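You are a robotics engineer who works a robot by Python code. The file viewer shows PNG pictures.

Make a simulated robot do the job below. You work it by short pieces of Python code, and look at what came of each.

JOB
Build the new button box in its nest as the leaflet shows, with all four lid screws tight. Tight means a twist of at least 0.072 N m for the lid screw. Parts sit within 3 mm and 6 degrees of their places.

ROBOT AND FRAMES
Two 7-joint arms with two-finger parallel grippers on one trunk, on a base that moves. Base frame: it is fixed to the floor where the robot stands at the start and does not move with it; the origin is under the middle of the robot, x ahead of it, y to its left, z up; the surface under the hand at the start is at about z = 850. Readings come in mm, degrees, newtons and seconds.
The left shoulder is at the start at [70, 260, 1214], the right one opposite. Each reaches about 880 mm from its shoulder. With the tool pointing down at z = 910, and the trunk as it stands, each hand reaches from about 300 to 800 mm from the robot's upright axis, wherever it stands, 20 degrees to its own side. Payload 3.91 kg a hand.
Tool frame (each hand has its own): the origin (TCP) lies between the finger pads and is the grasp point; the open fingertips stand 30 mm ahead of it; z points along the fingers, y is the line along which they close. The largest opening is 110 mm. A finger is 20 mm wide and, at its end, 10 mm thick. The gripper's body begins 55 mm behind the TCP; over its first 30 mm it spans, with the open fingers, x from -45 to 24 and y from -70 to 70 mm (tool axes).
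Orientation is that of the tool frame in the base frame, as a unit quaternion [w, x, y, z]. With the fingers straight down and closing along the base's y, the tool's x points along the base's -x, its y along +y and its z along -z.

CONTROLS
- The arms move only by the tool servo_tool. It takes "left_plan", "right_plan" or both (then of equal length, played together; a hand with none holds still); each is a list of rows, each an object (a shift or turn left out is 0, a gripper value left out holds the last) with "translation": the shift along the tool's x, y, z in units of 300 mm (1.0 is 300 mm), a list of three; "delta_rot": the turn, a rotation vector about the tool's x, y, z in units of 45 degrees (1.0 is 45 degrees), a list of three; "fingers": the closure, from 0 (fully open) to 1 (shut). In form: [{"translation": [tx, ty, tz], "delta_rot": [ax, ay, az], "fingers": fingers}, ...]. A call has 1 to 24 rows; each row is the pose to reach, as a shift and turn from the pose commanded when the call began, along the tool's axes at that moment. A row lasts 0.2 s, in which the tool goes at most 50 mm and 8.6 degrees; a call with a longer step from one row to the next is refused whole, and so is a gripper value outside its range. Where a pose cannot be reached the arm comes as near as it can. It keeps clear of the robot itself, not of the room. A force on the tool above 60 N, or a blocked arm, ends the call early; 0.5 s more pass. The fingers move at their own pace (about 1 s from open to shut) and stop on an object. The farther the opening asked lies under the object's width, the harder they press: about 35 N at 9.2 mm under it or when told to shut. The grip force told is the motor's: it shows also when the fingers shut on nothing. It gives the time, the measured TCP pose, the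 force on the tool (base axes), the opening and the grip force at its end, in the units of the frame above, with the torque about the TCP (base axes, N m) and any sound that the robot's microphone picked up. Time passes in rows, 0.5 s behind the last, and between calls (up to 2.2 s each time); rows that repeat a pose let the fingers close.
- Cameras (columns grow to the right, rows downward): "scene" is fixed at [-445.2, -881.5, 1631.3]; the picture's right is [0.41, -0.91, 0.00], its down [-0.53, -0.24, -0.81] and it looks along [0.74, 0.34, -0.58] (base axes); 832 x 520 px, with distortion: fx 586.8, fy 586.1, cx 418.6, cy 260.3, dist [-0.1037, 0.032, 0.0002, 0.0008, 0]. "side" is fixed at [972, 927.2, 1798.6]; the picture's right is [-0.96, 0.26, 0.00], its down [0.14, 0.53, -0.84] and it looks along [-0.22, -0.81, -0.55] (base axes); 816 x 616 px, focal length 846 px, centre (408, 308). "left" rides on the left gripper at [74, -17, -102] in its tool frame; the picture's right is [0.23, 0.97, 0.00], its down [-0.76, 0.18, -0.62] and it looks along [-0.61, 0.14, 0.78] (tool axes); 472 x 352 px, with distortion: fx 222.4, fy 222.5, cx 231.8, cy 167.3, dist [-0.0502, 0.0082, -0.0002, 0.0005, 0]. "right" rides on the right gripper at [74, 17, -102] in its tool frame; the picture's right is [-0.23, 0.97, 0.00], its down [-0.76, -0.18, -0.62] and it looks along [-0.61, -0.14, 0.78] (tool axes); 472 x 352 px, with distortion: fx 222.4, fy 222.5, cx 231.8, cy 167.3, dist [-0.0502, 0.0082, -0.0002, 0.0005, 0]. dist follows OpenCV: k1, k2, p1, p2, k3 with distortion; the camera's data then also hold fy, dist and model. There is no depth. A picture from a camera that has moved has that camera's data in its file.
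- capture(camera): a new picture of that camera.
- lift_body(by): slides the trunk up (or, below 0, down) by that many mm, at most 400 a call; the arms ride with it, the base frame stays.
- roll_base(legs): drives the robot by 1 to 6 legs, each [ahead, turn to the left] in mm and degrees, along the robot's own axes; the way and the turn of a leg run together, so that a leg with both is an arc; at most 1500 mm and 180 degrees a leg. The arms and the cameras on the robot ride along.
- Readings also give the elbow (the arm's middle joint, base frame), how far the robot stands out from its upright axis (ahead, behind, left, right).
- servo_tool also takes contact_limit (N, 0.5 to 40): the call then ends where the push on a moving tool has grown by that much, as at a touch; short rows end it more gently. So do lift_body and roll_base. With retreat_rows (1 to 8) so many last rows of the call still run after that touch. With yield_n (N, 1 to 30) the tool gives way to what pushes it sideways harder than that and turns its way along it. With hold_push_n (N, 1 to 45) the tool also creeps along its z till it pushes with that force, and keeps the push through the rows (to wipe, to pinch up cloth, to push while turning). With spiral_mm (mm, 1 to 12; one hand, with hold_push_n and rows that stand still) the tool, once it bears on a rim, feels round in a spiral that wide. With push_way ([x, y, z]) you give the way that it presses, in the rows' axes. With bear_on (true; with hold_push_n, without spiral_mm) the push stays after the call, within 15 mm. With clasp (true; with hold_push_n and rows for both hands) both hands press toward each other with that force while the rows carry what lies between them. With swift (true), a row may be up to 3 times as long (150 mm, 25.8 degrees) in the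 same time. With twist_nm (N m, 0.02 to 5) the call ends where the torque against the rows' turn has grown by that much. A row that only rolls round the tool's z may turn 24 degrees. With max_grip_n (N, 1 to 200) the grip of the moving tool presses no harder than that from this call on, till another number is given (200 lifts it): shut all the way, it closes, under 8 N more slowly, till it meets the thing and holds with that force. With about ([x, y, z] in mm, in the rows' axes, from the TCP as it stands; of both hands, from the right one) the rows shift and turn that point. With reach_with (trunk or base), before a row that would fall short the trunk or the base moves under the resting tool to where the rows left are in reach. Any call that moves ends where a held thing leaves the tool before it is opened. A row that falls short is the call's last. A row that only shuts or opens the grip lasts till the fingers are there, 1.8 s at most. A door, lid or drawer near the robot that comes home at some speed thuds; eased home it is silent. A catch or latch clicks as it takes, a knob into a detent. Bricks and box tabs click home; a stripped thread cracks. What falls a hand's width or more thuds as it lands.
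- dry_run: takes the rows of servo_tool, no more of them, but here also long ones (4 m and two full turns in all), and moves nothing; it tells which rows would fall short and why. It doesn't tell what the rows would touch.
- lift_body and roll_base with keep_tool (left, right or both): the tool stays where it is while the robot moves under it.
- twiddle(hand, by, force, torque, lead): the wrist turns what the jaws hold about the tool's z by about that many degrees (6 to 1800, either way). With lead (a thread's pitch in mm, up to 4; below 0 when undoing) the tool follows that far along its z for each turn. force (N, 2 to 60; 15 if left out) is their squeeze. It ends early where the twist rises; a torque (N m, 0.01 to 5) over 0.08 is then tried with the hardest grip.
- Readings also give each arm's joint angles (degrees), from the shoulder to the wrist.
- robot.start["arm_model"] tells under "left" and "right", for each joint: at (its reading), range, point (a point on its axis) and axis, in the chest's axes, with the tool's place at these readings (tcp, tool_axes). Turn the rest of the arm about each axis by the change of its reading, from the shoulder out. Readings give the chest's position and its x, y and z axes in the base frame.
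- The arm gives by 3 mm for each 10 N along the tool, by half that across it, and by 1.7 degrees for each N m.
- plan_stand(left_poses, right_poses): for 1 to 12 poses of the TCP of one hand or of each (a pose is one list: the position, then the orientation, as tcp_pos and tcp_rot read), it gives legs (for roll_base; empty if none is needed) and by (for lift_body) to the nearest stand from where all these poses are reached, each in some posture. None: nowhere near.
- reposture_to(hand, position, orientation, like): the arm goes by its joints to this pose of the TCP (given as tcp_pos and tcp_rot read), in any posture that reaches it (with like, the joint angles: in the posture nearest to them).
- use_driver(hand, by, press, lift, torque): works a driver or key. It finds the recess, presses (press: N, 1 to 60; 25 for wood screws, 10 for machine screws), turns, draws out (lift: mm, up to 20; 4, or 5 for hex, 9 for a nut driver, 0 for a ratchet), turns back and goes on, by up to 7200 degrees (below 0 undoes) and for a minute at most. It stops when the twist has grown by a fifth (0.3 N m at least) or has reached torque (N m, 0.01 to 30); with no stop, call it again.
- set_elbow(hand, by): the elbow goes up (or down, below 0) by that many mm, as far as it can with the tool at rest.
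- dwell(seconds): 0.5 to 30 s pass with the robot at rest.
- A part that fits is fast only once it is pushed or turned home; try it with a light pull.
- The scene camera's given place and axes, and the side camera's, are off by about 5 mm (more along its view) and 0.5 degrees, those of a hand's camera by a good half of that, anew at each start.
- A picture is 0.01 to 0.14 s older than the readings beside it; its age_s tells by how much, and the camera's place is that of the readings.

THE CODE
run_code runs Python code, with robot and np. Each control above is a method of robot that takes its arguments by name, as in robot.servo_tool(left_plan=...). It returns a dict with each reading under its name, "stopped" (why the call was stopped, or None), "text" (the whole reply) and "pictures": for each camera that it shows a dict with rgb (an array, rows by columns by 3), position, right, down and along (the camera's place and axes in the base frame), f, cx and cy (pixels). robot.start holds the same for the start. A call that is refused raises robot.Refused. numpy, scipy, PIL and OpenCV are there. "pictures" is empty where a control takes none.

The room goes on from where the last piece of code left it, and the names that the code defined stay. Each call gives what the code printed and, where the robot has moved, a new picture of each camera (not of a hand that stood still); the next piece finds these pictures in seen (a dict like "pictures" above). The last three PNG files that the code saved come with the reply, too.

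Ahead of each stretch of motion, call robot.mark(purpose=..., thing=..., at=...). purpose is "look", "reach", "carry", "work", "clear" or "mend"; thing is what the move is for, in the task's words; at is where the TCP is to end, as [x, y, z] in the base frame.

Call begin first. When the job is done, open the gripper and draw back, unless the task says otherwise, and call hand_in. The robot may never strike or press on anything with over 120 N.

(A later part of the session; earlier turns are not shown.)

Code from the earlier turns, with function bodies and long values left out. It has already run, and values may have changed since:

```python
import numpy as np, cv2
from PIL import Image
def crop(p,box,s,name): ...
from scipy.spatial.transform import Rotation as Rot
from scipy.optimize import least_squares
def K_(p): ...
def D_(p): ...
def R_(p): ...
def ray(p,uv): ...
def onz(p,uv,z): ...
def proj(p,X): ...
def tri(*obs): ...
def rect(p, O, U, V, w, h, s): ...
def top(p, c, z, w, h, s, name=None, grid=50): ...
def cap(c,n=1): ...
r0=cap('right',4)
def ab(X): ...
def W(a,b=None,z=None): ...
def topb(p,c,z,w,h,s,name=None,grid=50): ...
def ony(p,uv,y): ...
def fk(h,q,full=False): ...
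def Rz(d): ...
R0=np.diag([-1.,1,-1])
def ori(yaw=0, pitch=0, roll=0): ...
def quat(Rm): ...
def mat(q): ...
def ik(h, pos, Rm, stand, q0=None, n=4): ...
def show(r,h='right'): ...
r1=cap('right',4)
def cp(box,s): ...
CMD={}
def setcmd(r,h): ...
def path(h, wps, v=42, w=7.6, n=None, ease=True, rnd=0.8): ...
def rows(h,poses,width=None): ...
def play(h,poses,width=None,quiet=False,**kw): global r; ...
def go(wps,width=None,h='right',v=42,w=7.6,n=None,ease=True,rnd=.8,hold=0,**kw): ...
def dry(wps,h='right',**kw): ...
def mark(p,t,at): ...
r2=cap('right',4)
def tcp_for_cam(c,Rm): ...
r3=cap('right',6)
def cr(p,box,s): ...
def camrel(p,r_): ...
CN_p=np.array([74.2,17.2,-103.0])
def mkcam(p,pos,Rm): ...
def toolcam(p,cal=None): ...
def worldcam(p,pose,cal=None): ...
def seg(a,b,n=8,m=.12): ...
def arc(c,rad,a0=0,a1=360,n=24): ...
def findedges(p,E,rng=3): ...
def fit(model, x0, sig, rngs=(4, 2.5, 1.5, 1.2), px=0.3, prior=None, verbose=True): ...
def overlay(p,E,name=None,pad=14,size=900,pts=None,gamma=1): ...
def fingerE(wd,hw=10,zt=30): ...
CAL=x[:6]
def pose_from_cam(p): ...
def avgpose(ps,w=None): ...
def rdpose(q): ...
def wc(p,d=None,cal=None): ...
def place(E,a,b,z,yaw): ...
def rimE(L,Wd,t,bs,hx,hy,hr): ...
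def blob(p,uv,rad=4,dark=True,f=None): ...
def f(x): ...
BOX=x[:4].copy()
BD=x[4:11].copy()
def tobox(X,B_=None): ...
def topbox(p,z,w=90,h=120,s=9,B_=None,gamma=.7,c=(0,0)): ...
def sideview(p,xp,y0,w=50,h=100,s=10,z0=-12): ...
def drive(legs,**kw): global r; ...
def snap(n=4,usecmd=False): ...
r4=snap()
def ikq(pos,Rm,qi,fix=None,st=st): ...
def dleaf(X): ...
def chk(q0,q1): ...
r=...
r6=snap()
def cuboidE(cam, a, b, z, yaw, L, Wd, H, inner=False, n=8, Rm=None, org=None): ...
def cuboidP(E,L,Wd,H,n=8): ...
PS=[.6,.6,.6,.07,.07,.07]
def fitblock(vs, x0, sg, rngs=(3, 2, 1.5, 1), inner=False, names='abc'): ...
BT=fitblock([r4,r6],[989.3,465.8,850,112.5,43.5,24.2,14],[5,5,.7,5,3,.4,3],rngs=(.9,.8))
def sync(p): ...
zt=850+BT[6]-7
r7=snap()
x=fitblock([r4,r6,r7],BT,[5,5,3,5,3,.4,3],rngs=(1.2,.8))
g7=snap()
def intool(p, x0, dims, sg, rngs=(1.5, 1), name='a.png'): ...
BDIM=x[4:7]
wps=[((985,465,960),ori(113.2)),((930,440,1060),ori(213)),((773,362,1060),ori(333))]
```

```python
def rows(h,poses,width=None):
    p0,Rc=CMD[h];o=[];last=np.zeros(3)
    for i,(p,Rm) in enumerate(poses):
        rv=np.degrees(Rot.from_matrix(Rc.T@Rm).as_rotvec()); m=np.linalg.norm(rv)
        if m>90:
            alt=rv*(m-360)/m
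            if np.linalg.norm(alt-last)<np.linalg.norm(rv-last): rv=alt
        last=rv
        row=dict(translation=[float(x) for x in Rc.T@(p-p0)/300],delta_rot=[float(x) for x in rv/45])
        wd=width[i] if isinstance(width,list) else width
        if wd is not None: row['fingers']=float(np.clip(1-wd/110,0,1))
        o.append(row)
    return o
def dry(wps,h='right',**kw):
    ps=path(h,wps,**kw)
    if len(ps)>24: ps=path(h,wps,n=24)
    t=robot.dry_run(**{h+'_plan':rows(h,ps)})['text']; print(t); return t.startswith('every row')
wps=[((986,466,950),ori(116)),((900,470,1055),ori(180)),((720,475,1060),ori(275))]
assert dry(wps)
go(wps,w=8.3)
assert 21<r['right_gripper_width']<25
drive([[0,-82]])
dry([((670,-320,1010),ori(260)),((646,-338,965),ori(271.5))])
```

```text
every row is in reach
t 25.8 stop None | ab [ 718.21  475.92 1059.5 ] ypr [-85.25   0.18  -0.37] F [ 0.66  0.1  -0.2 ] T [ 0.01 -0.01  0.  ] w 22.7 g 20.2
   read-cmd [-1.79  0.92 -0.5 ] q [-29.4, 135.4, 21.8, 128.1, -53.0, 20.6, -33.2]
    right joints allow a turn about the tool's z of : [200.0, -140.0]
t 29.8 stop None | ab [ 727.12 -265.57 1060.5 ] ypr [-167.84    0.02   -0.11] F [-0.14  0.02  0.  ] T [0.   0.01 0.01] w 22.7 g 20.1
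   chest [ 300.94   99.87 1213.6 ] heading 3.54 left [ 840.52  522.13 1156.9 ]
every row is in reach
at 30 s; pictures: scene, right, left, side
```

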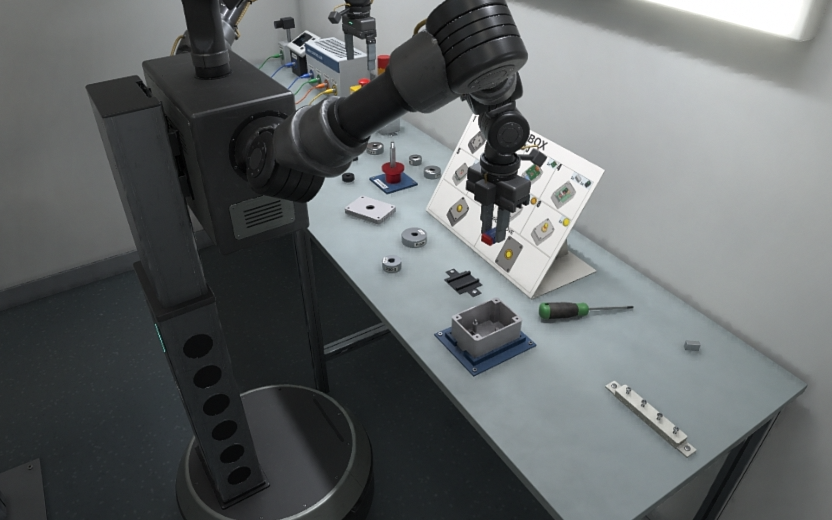

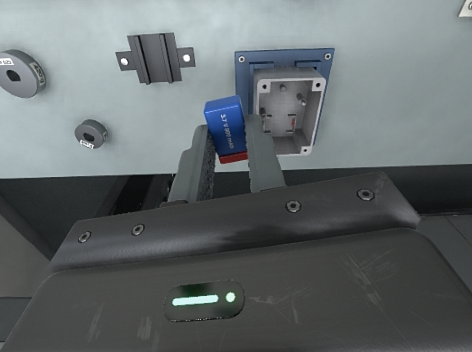

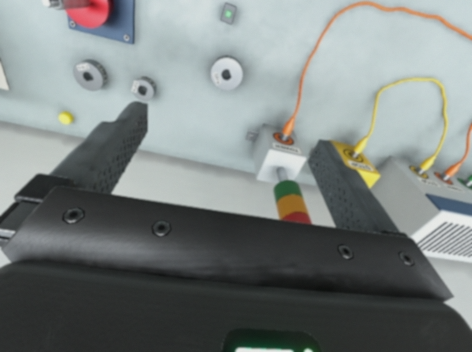

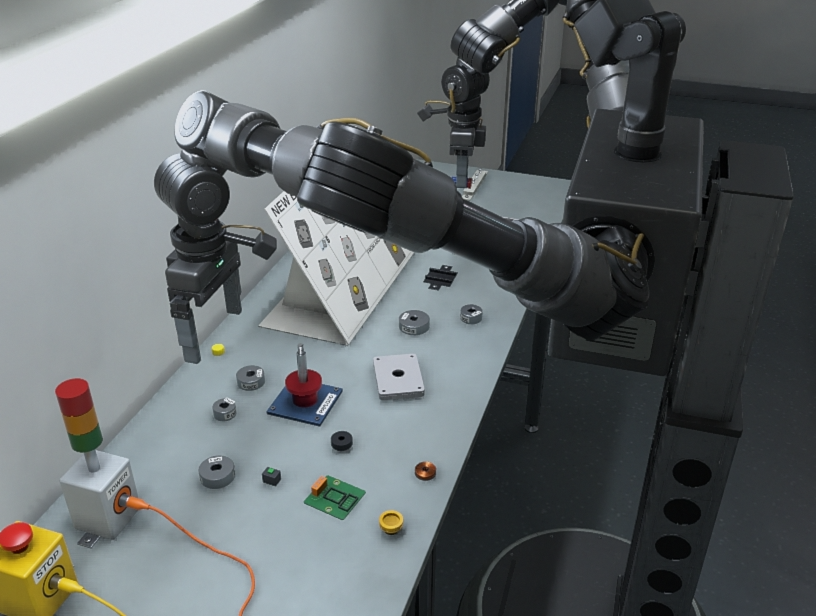

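```python
def locbox(p,B0=None,rngs=(2.5,1.5,1,.8),name='a.png',holes=True,mask=None):
    B0=np.array(BOX if B0 is None else B0,float); c=wc(p)
    if holes:
        ks=[(1,1),(1,-1),(-1,1),(-1,-1)]; Hs=np.array([(k[0]*BD[4],k[1]*BD[5],0) for k in ks]); ob=[];keep=[]
        for h_ in Hs:
            X=place(h_,*B0); uv=proj(c,X); rp=2.3*260/np.linalg.norm(X-c['position'])
            if not(5<uv[0]<466 and 5<uv[1]<346) or hidden(p,X[None])[0]: continue
            u2=blob(p,uv,rp*1.9+1)
            if np.linalg.norm(u2-uv)<rp*1.6+1: ob.append(u2);keep.append(h_)
        if ob:
            s=least_squares(lambda x:np.r_[(proj(c,place(np.array(keep),*x))-ob).ravel()/.3,(x-B0)/[2,2,1,.2]],B0,loss='soft_l1'); B1=s.x; print('holes',len(ob),B1,s.fun[:-4]*.3)
        else: B1=B0
    else: B1=B0
    E=rimE(*BD); E=E[~hidden(p,place(E[:,0],*B1))]
    x=fit(lambda x:[(c,place(E,*x))],B1,[3,3,2,.3],rngs=rngs if not holes else (1,.8),prior=B0)
    if name: overlay(c,place(E,*x),name,size=1000,gamma=.7)
    return x
HELD=None   # (lo,hi) box of the held thing in tool axes
def hidden(p,X):
    pos,Rm=p['pose']; Xt=(X-pos)@Rm; o=CN_p+CAL[:3]; y=p['w']/2; m=1.5
    bs=[((-11,y,0),(11,y+10,30)),((-11,-y-10,0),(11,-y,30)),((-12,y,-60),(12,y+14,1)),((-12,-y-14,-60),(12,-y,1)),((-45,-70,-100),(24,70,-54))]+([HELD] if HELD is not None else [])
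    out=np.zeros(len(X),bool); d=Xt-o
    for lo,hi in bs:
        t0=(np.array(lo)-m-o)/d;t1=(np.array(hi)+m-o)/d;a=np.minimum(t0,t1).max(1);b=np.maximum(t0,t1).min(1); out|=(a<b)&(a<1)&(b>0)
    return out
def frombox(v,B_=None):
    B_=BOX if B_ is None else B_
    return place(np.array(v,float),*B_)
def tcp_for(pt,v,Rm,B_=None): return ab(frombox(v,B_)-Rm@np.array(pt,float))
def lean(Rm,deg,B_=None,axis=1):
    B_=BOX if B_ is None else B_
    return Rot.from_rotvec(Rz(-35+B_[3])[:,axis]*np.radians(deg)).as_matrix()@Rm
HELD=((-22,-12,23),(22,12,38))
r8=snap(); B8=locbox(r8,name='b.png')
hb=intool(r8,[0,0,37.5,0,0,0],BDIM,[3,3,.7,.5,1,.5],name='c.png')
Rm=lean(ori(270+B8[3]),7); t=tcp_for((0,0,37.5),(-27.5,0,8),Rm,B8); print(t)
wps=[((665,-325,1005),lean(ori(262),5)),(t,Rm)]
assert dry(wps+[(t-[0,0,58],None)])
go(wps,w=8.3)
r9=snap(); B9=locbox(r9,B8)
print('battery in box',tobox(r9['pose'][0]+r9['pose'][1]@hb[:3],B9))
```

```text
holes 3 [ 670.73 -337.92  906.25    1.5 ] [ 0.12 -0.07 -0.13  0.02  0.   -0.  ]
fit [ 670.97 -337.81  906.94    1.57] +- [0.13 0.12 0.3  0.08] n 119 / 119 med px 0.11
b.png origin [242  63] scale 9
fit [ 0.09 -0.4  38.04  0.02  0.56  0.11] +- [0.25 0.1  0.4  0.42 0.77 0.3 ] n 31 / 36 med px 0.12
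c.png origin [189  81] scale 7
[ 648.05 -338.45  952.16]
every row is in reach
t 32.5 stop None | ab [ 648.03 -337.06  951.5 ] ypr [-88.59  -0.1   -6.97] F [ 0.52 -0.74  0.1 ] T [0.02 0.   0.02] w 22.7 g 20.1
   read-cmd [-0.03  1.38 -0.66] q [-34.4, 122.0, 7.6, 131.3, -54.0, 7.0, -124.2]
    right joints allow a turn about the tool's z of : [290.0, -40.0]
holes 3 [ 671.76 -338.23  906.94    1.51] [-0.06 -0.17 -0.02  0.15  0.08  0.05]
fit [ 671.77 -338.24  906.83    1.45] +- [0.04 0.04 0.1  0.04] n 120 / 122 med px 0.12
a.png origin [172  32] scale 5
battery in box [-28.4    0.97   7.51]
at 33 s; pictures: scene, right, side, b.png, c.png, a.png
```

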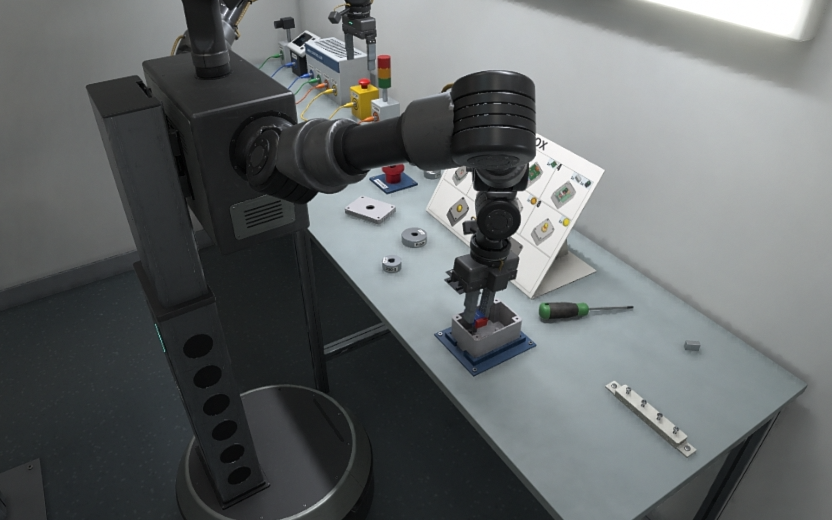

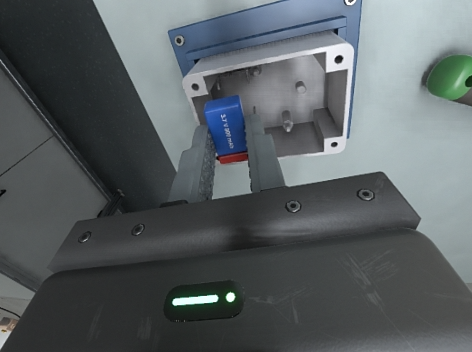

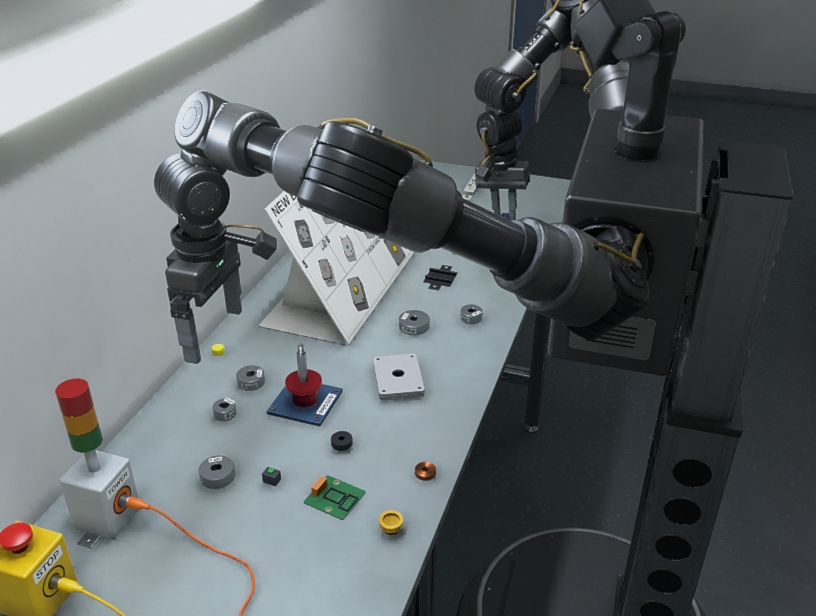

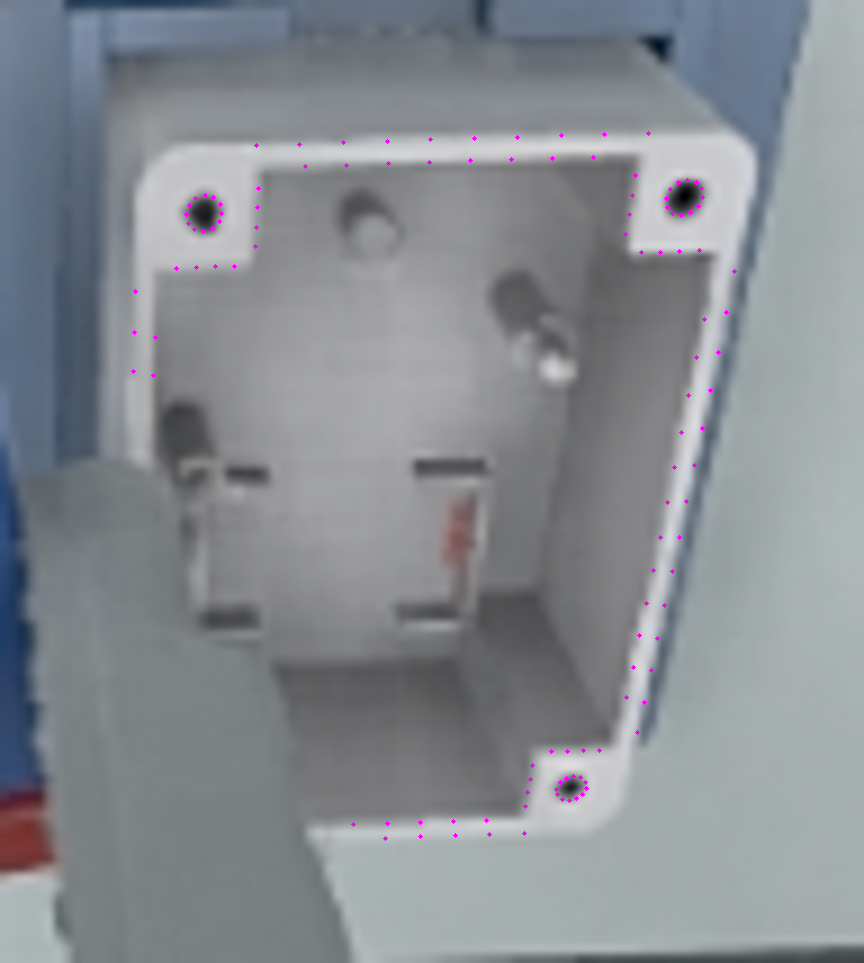

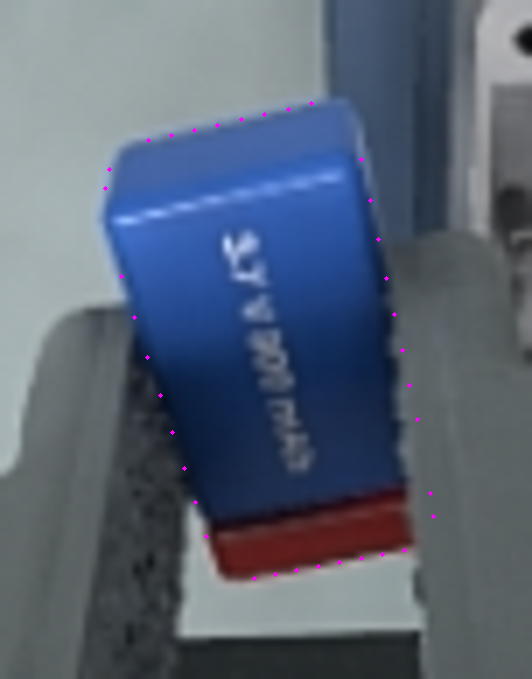

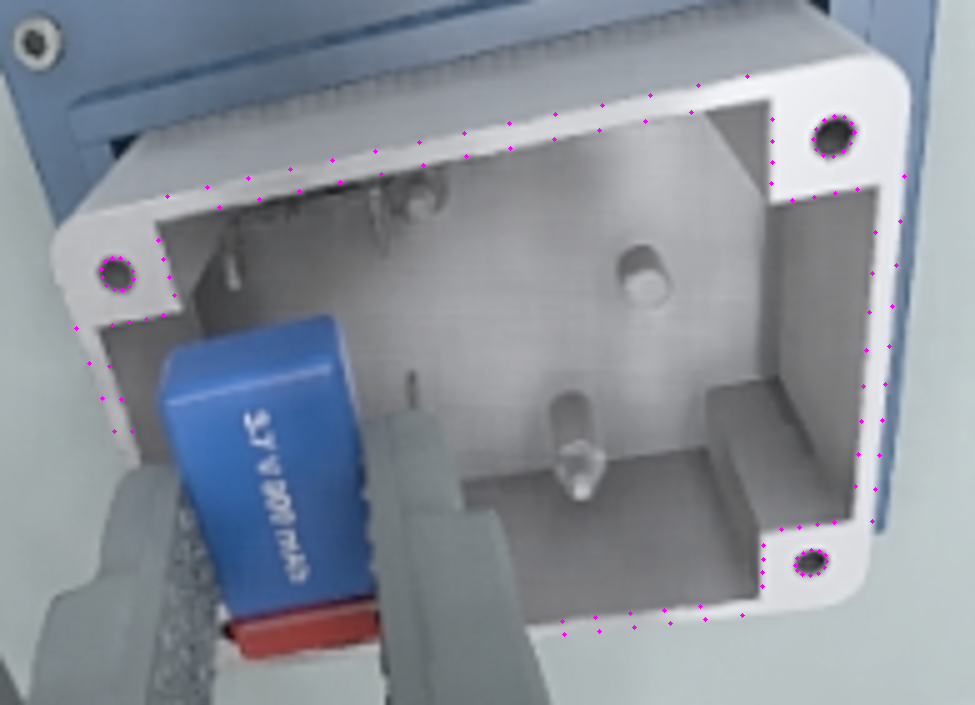

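```python
vs=[r0,r1,r2,r8,r9]
for p in (r0,r1,r2,r3): p['w']=110
keep=[]
for p in vs:
    HELD=((-22,-12,23),(22,12,38)) if p['w']<50 else None
    keep.append(~hidden(p,place(rimE(*BD)[:,0],*BOX)))
d0=np.r_[-.79,-.8,.31,-.07,.03,-.06,.54,.32,-.14,.01,-.02,.01,.25,.48,-.17,0,0,0,(BOX-B8)[:3],0,0,0,(BOX-B9)[:3],0,0,0]
x0=np.r_[BOX,BD,CAL,9.6,30,d0]; pr=np.r_[BOX,BD,np.zeros(6),10,30,np.zeros(30)]; sg=np.r_[9,9,9,3,3,3,1,2,3,3,.5,2,2,2,.3,.3,.3,.5,.3,PS*5]
def md(x): return [(wc(p,x[19+6*i:25+6*i],x[11:17]),place(rimE(*x[4:11])[keep[i]],*x[:4])) for i,p in enumerate(vs)]+[(toolcam(p,x[11:17]),fingerE(p['w'],x[17],x[18])) for p in (r0,r3,r6)]
x=fit(md,x0,sg,rngs=(1,.8),prior=pr,px=.4)
BOX=x[:4].copy();BD=x[4:11].copy();CAL=x[11:17].copy(); VW=[wc(p,x[19+6*i:25+6*i]) for i,p in enumerate(vs)]
a_=cp((14,6),10);b_=cp((158,0),12);c_=cp((151,12),6);d_=cp((242,63),9);e_=cp((172,32),5)
for n,u in dict(peg=[(658,755),(757,572),(548,769),(376,234),(648,287)],pinR=[(412,643),(490,538),(345,749),(556,370),(582,488)],shoulderR=[(436,631),(503,518),(361,735),(542,346),(580,465)],baseR=[(513,597),(520,497),(373,712),(518,298),(571,411)],
   cradFR=[(497,428),(462,233),(339,533),(486,480),None],bossFloor=[(535,750),(595,708),(420,853),None,(708,389)],postL=[None,(903,210),(672,519),None,(423,200)]).items():
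    obs=[(v,f_(*k)) for v,f_,k in zip(VW,(a_,b_,c_,d_,e_),u) if k]
    if len(obs)>1: X,e=tri(*obs); print(n,tobox(X),e)
Image.fromarray(np.hstack([topbox(VW[i],-42.5,70,50,9,c=(-25,0)) for i in (2,3)])).save('a.png')
```

```text
fit [ 671.74 -337.69  906.78    1.41   54.47   39.72    2.8    15.45   46.11   31.05    2.31    0.28    1.16   -3.2     0.27   -0.04    0.11    9.52   30.09
   -0.54   -0.87    0.24   -0.06    0.02   -0.05    0.33    0.37    0.03    0.01   -0.01    0.01   -0.15    0.45    0.41    0.     -0.01   -0.01    0.39
   -0.29   -0.39   -0.01   -0.01   -0.01   -0.02    0.34   -0.28   -0.02    0.01    0.02] +- [0.3  0.33 0.68 0.08 0.13 0.1  0.04 0.06 0.12 0.08 0.03 0.15 0.21 0.33 0.05 0.07 0.08 0.04 0.29 0.48 0.44 0.47 0.06 0.06 0.06 0.39 0.37 0.46 0.07 0.07 0.06
 0.31 0.32 0.35 0.07 0.07 0.05 0.46 0.36 0.43 0.07 0.07 0.06 0.31 0.3  0.37 0.07 0.07 0.05] n 832 / 942 med px 0.11
peg [ 27.93  -0.1  -40.79] [0.56, 0.62, 0.37, 0.5, 0.34]
pinR [ 13.71 -26.18 -22.86] [0.27, 0.98, 0.29, 0.95, 0.17]
shoulderR [ 13.78 -25.6  -29.84] [0.95, 0.8, 0.61, 0.85, 0.31]
baseR [ 14.1  -26.23 -50.1 ] [0.67, 0.4, 0.19, 0.1, 1.07]
cradFR [-14.26 -23.23 -43.11] [0.43, 0.51, 0.76, 0.32]
bossFloor [ 39.15 -24.86 -49.91] [0.19, 0.22, 0.27, 0.28]
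postL [ -6.    25.55 -26.56] [0.19, 0.52, 0.62]
at 33 s; pictures: a.png
```

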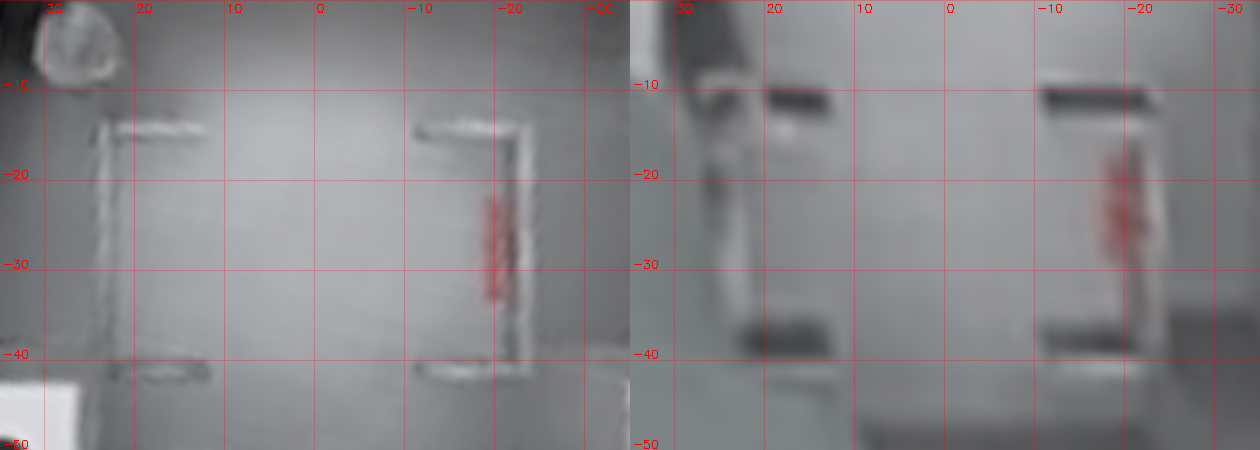

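```python
HELD=((-22,-12,23),(22,12,38))
def where(p,pt,B_):
    v=tobox(p['pose'][0]+p['pose'][1]@np.array(pt,float),B_); print('held point in box',v); return v
B9=locbox(r9,BOX,name=None); hb=intool(r8,[0,0,37.5,0,0,0],BDIM,[3,3,.7,.5,1,.5],name=None); pt=(hb[0],0,hb[2]); where(r9,pt,B9)
sync(r9); Rm=lean(ori(270+B9[3]),7)
go([(tcp_for(pt,(-27,0,0),Rm,B9),Rm),(tcp_for(pt,(-28,0,-38),Rm,B9),Rm)],v=12,contact_limit=5)
r10=snap(); B10=locbox(r10,B9); where(r10,pt,B10)
```

```text
holes 3 [ 671.76 -337.98  907.17    1.4 ] [-0.08 -0.13 -0.02  0.16  0.12 -0.  ]
fit [ 671.78 -338.04  907.05    1.39] +- [0.03 0.04 0.1  0.04] n 120 / 122 med px 0.11
fit [ 0.18 -0.38 38.16  0.02  0.69  0.12] +- [0.25 0.1  0.4  0.42 0.77 0.3 ] n 31 / 36 med px 0.11
held point in box [-28.04   0.83   7.12]
t 34.7 stop None | ab [ 647.16 -337.92  906.  ] ypr [-88.54  -0.21  -7.18] F [ 0.39 -0.21  0.3 ] T [-0.03 -0.02  0.  ] w 22.7 g 20.7
   read-cmd [-1.29  0.86 -0.93] q [-45.0, 121.6, 9.6, 128.7, -49.5, 1.1, -125.5]
    right joints allow a turn about the tool's z of : [290.0, -40.0]
holes 2 [ 670.46 -338.2   906.96    1.41] [ 0.01  0.01 -0.   -0.01]
fit [ 670.49 -338.23  906.83    1.46] +- [0.04 0.04 0.07 0.04] n 84 / 84 med px 0.19
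a.png origin [151  56] scale 4
held point in box [-28.     1.32 -38.34]
at 35 s; pictures: scene, right, side, a.png
```

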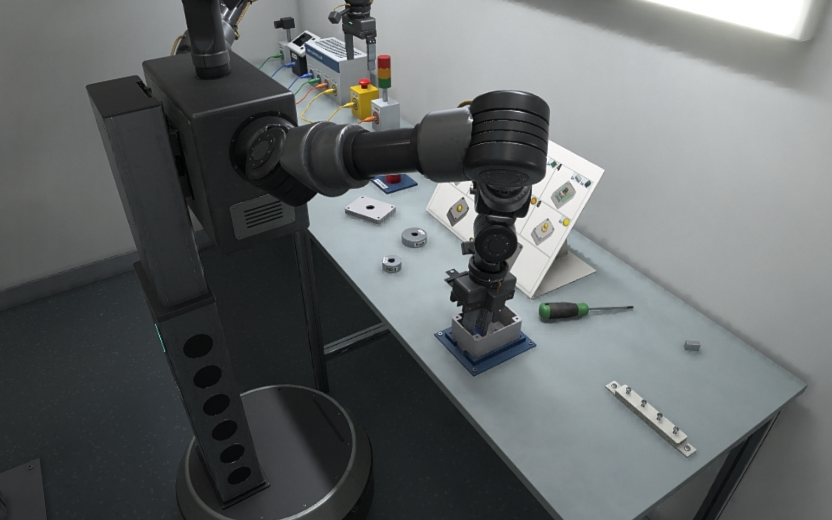

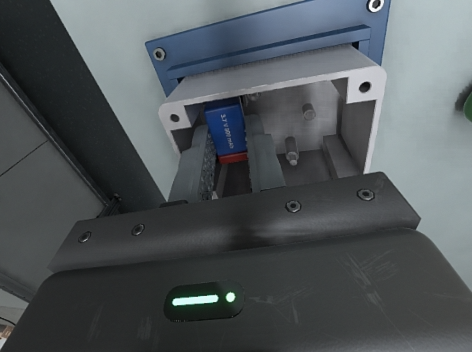

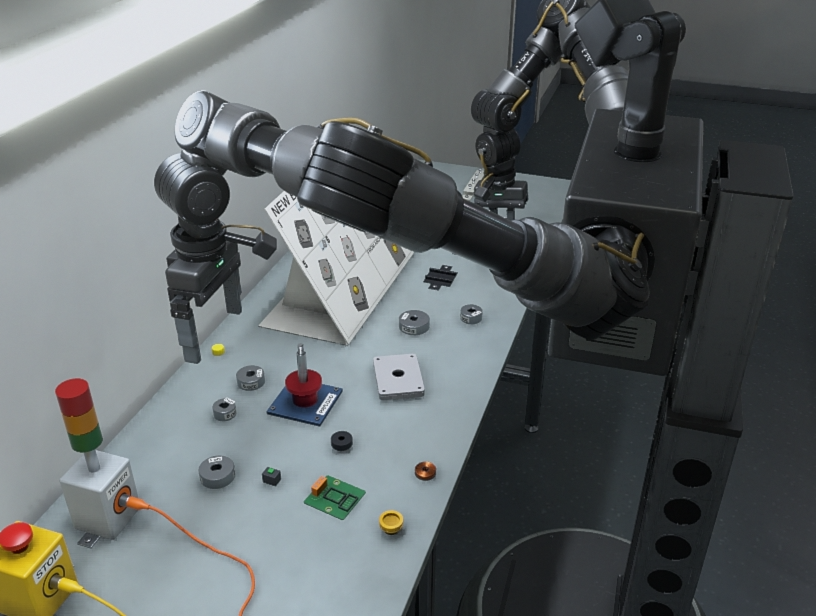

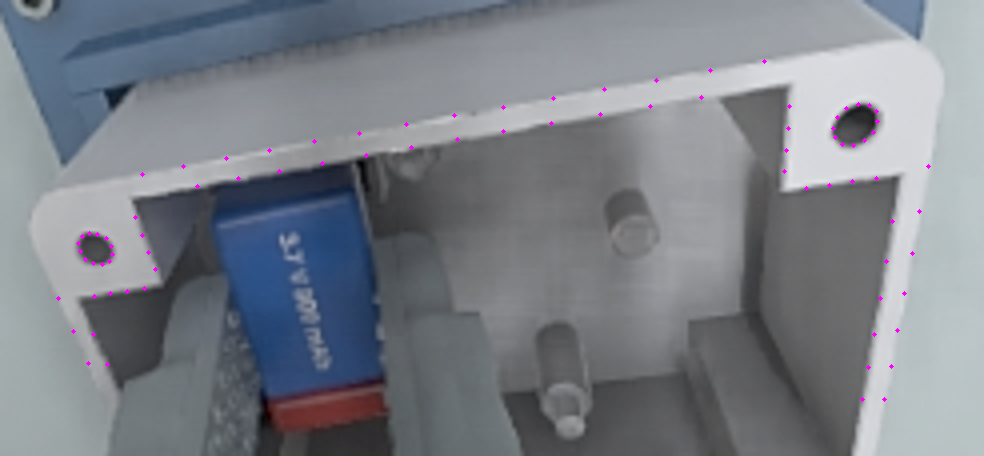

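```python
sync(r10); Rm=r10['pose'][1]
go([(tcp_for(pt,(-28,0,-40),Rm,B10),None)],n=2)
r11=snap(); B11=locbox(r11,B10,name=None); v=where(r11,pt,B11)
sync(r11); Rm=r11['pose'][1]
go([(tcp_for(pt,(-28,0,-41),Rm,B11),None),(tcp_for(pt,(-28.3,0,-51),Rm,B11),None)],v=2,ease=False,contact_limit=4)
r12=snap(); B12=locbox(r12,B11); v=where(r12,pt,B12)
```

```text
t 35.4 stop None | ab [ 647.57 -340.07  904.  ] ypr [-88.54  -0.21  -7.18] F [-0.4  -0.65 -0.7 ] T [0.03 0.02 0.  ] w 22.7 g 20.4
   read-cmd [ 0.29 -0.94 -0.69] q [-45.2, 121.5, 9.5, 128.4, -49.5, 1.0, -125.8]
    right joints allow a turn about the tool's z of : [290.0, -40.0]
holes 2 [ 671.02 -338.81  906.64    1.45] [ 0.01 -0.   -0.02  0.  ]
fit [ 671.04 -338.82  906.59    1.45] +- [0.03 0.04 0.07 0.04] n 84 / 85 med px 0.20
held point in box [-28.04  -0.11 -39.71]
t 36.9 stop stopped in row 5 (right hand): the force on the tool changed by as much as was asked; the commanded pose now lies on the row's line, as far along as the tool got | ab [ 647.85 -338.9   900.2 ] ypr [-88.44  -0.21  -7.18] F [-0.16 -0.11 -0.2 ] T [-0.02 -0.05  0.02] w 22.7 g 20.2
   read-cmd [0. 0. 0.] q [-46.0, 121.2, 9.5, 128.0, -49.1, 0.5, -126.3]
    right joints allow a turn about the tool's z of : [290.0, -40.0]
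    stopped in row 5 (right hand) : the force on the tool changed by as much as was asked; the commanded pose now lies on the row's line, as far along as the tool got
holes 2 [ 670.58 -338.34  906.71    1.63] [ 0.01  0.08 -0.01 -0.1 ]
fit [ 670.59 -338.32  906.71    1.67] +- [0.03 0.03 0.06 0.04] n 84 / 85 med px 0.18
a.png origin [146  55] scale 3
held point in box [-28.37  -0.83 -44.08]
at 37 s; pictures: scene, right, side, a.png
```

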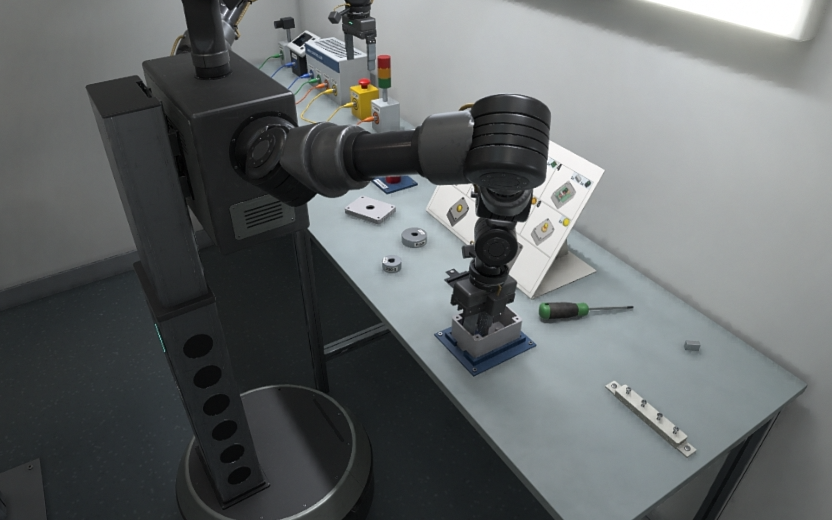

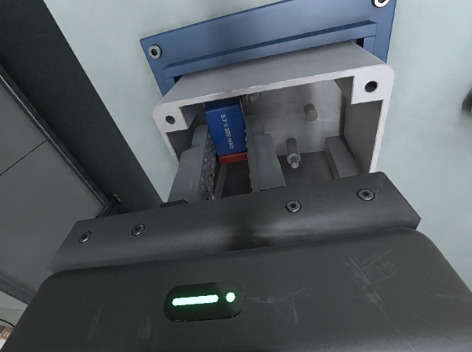

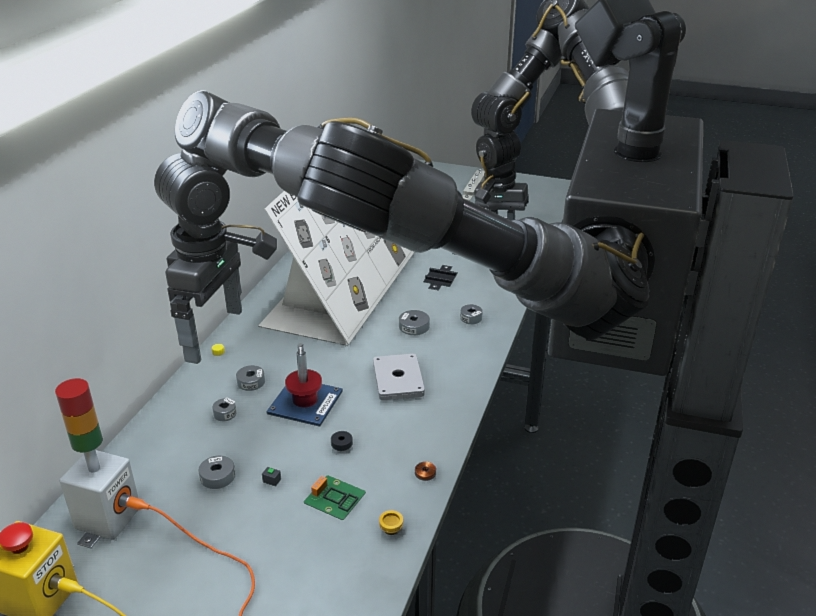

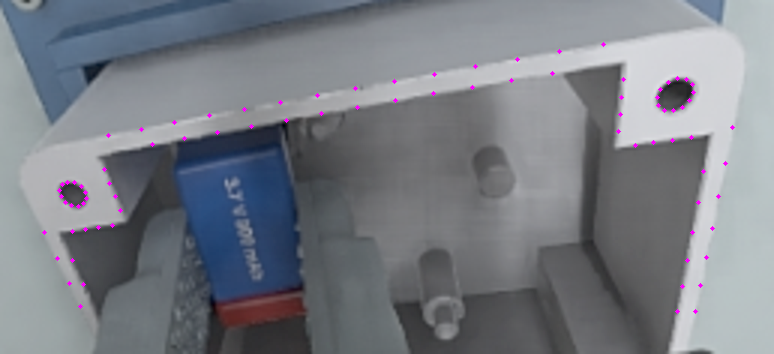

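```python
def cradE(z=-43):
    return np.vstack([seg((-41,s*22.6,z),(-15,s*22.6,z),14,0) for s in (1,-1)]+[seg((xx,s*12,z),(xx,s*22.6,z),6,0) for s in (1,-1) for xx in (-40.6,-15.4)]+[arc((28,0,-40.5),3.7),arc((14,-26,-30),4,n=14),arc((14,-26,-23),2,n=10)])
overlay(wc(r12),place(cradE(),*B12),'a.png',size=1400,gamma=.55,pad=20)
g_=lambda im,g=.6:(255*(im/255.)**g).astype(np.uint8)
Image.fromarray(np.hstack([g_(cr(p,(195,88,265,175),7)) for p in (r9,r11,r12)])).save('b.png')
print(r['text'])
```

```text
a.png origin [182  72] scale 8
t: 36.9
left_tcp_pos: [987.6, -54.6, 1157.0]
left_tcp_rot: [0.0, 0.271, 0.963, 0.0]
left_contact_force: [0.2, -0.6, 0.1]
left_torque: [-0.01, -0.03, 0.02]
left_gripper_width: 109.8
left_finger_force: 0.0
left_joint angles: [132.4, 33.7, -131.8, 80.8, -81.5, 36.0, 126.8]
left_elbow: [819.7, 123.7, 1418.1]
right_tcp_pos: [336.3, -649.2, 900.2]
right_tcp_rot: [-0.056, 0.879, 0.473, -0.028]
right_contact_force: [-0.2, 0.0, -0.2]
right_torque: [-0.04, -0.03, 0.02]
right_gripper_width: 22.7
right_finger_force: 20.2
right_joint angles: [-46.0, 121.2, 9.5, 128.0, -49.1, 0.5, -126.3]
right_elbow: [204.6, -709.9, 1333.0]
right joints allow a turn about the tool's z of: [290.0, -40.0]
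trunk travel left (down, up): [-724.0, 216.0]
robot x, y, heading: [303.0, -86.3, -31.5]
stands out: [618.0, 284.0, 535.0, 665.0]
chest position: [303.5, -91.4, 1213.5]
chest axes: [[0.8535, -0.5211, -0.0001], [0.5211, 0.8535, 0.0002], [0.0, -0.0002, 1.0]]
stopped in row 5 (right hand): the force on the tool changed by as much as was asked; the commanded pose now lies on the row's line, as far along as the tool got
at 37 s; pictures: a.png, b.png
```

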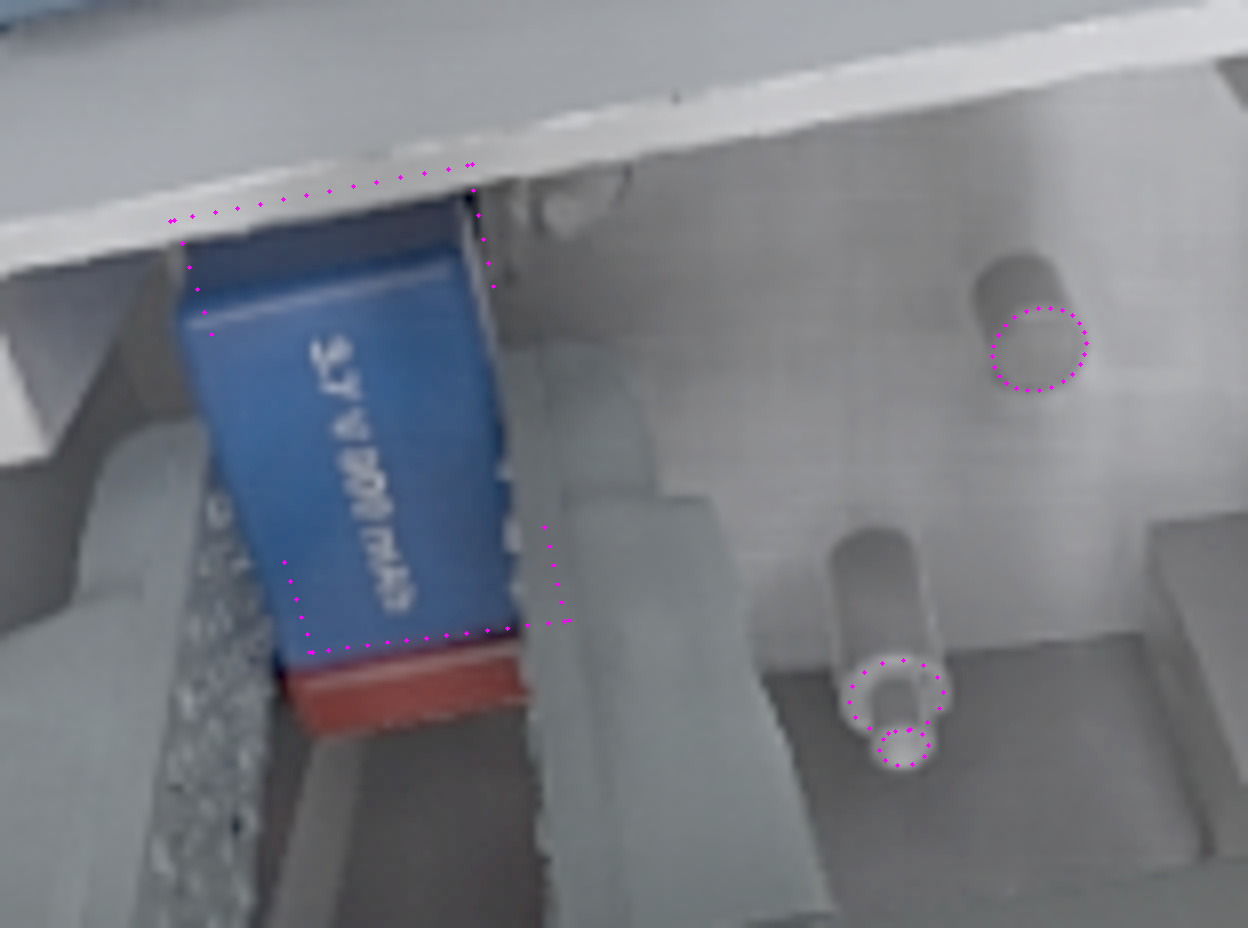

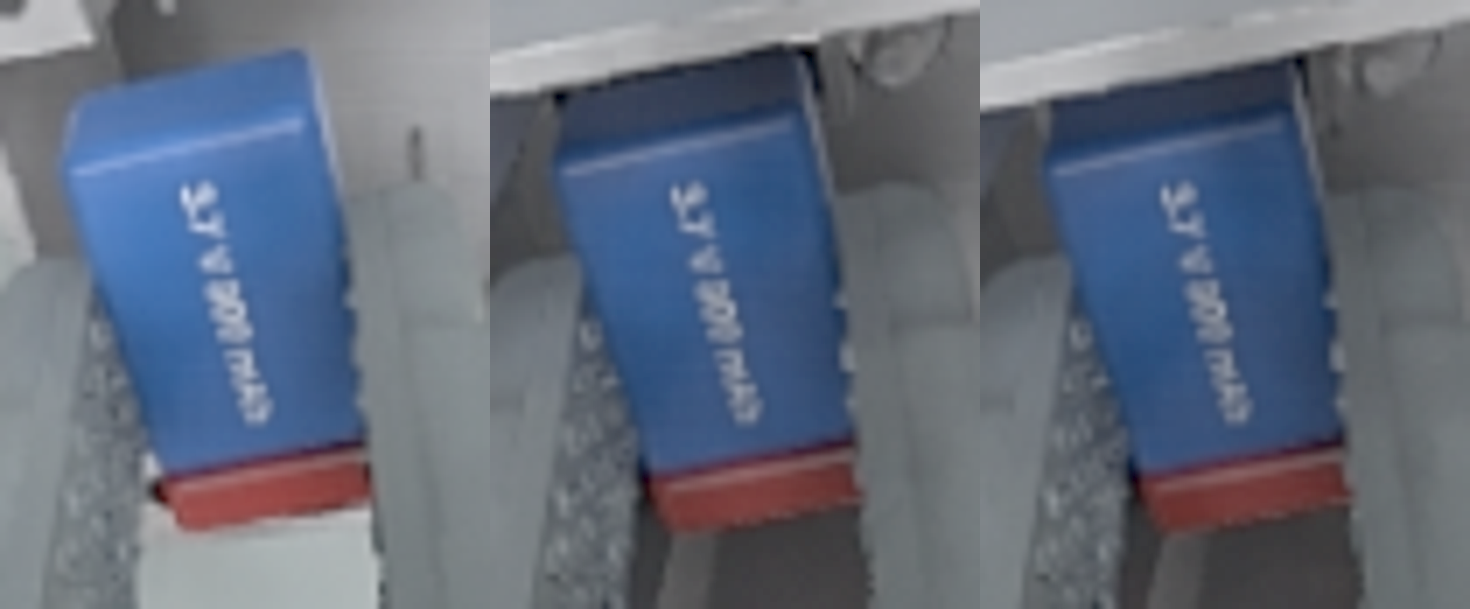

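```python
sync(r12); Rm=r12['pose'][1]
go([(tcp_for(pt,(-27.5,-.3,-43.8),Rm,B12),None)],n=2,quiet=True)
go([(tcp_for(pt,(-27.6,-.3,-46),Rm,B12),None),(tcp_for(pt,(-28,-.3,-52),Rm,B12),None)],v=1.5,ease=False,contact_limit=6)
r13=snap(); B13=locbox(r13,B12,name=None); v=where(r13,pt,B13)
overlay(wc(r13),place(cradE(),*B13),'a.png',size=1200,gamma=.55,pad=20);
```

```text
t 39.5 stop stopped in row 6 (right hand): the force on the tool changed by as much as was asked; the commanded pose now lies on the row's line, as far along as the tool got | ab [ 647.58 -338.35  894.5 ] ypr [-88.53  -0.05  -7.13] F [-1.03 -0.97  0.3 ] T [-0.02 -0.02  0.01] w 22.7 g 20.8
   read-cmd [0. 0. 0.] q [-47.5, 121.6, 10.0, 127.6, -48.4, 0.0, -126.1]
    right joints allow a turn about the tool's z of : [290.0, -40.0]
    stopped in row 6 (right hand) : the force on the tool changed by as much as was asked; the commanded pose now lies on the row's line, as far along as the tool got
holes 2 [ 671.82 -337.88  906.09    1.46] [-0.   -0.08 -0.01  0.13]
fit [ 671.8  -337.87  905.99    1.39] +- [0.03 0.03 0.06 0.04] n 81 / 83 med px 0.18
held point in box [-28.     0.16 -48.76]
a.png origin [181  76] scale 7
at 39 s; pictures: scene, right, side, a.png
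```

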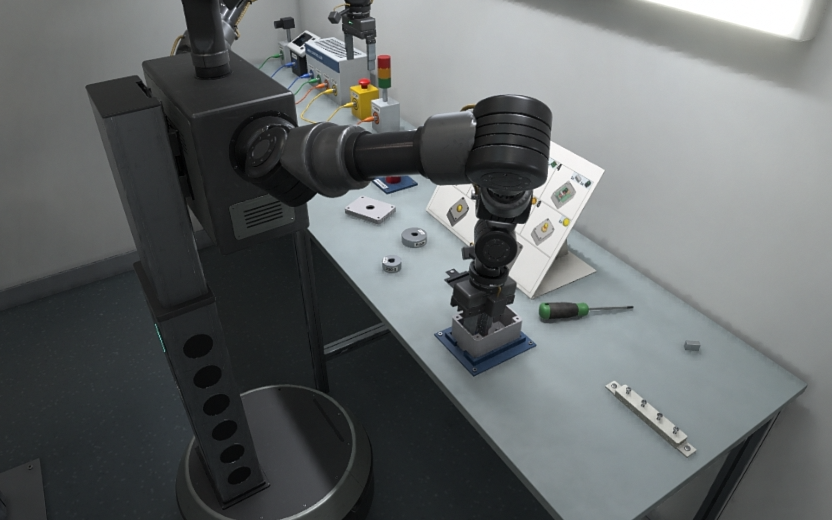

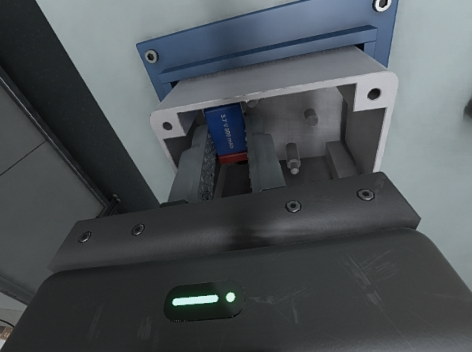

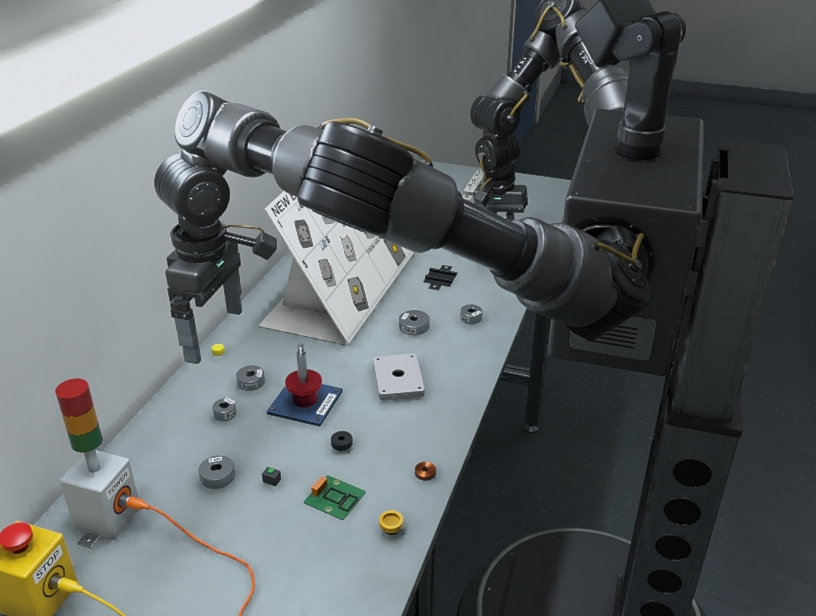

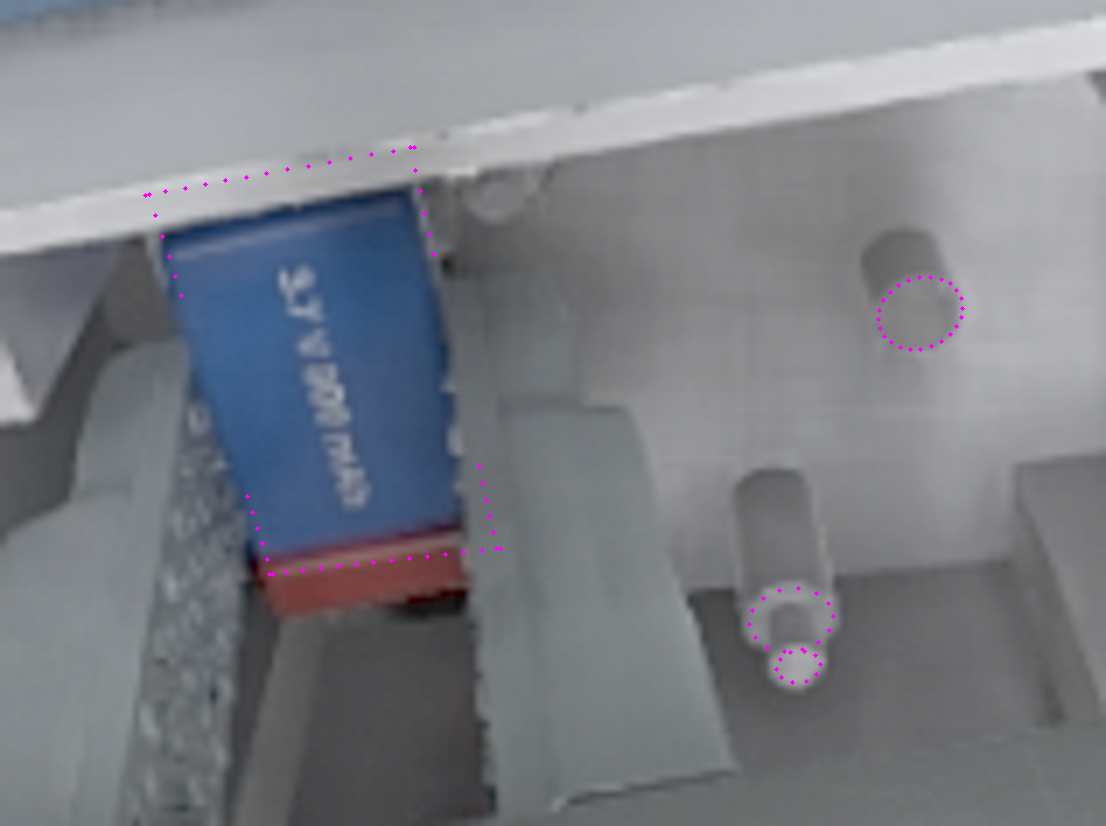

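```python
mark('clear','battery',(690,-300,1030))
sync(r13); p0=ab(CMD['right'][0])
go([(p0,None)],width=27,n=1,hold=1,quiet=True); show(r)
assert r['right_gripper_width']>25
go([(p0+[1.5,0,20],None),(p0+[3,0,55],None),((690,-315,1010),ori(190))],v=20,w=8.3)
HELD=None
r14=snap(); B14=locbox(r14,BOX,name=None)
E=cuboidP(cuboidE(wc(r14),*ab(frombox((-28,0,-50),B14)),B14[3]+90,44,24,14,inner=True),44,24,14)
overlay(wc(r14),np.vstack([place(E,*ab(frombox((-28,0,-50),B14)),B14[3]+90),place(rimE(*BD),*B14)]),'a.png',size=1100,gamma=.7)
topb(wc(r4),(574,400),859.5,60,60,12,'b.png',10);
```

```text
t 40.6 stop None | ab [ 647.57 -338.85  894.2 ] ypr [-88.59  -0.1   -6.97] F [ 0.2  -0.47  0.3 ] T [-0.02 -0.01 -0.03] w 26.4 g 0.0
t 43.8 stop None | ab [ 689.03 -315.43 1009.8 ] ypr [-169.96    0.02   -0.11] F [ 0.18  0.61 -0.1 ] T [0.04 0.04 0.01] w 26.4 g 0.1
   read-cmd [-0.97 -0.43 -0.2 ] q [-27.1, 126.0, 11.8, 132.1, -54.3, 10.9, -38.3]
    right joints allow a turn about the tool's z of : [210.0, -130.0]
holes 3 [ 671.58 -336.89  906.62    1.35] [-0.01 -0.04 -0.05 -0.02  0.1   0.09]
fit [ 671.72 -336.88  906.94    1.36] +- [0.06 0.04 0.16 0.05] n 142 / 142 med px 0.19
a.png origin [193  33] scale 8
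at 44 s; pictures: scene, right, side, a.png, b.png
```

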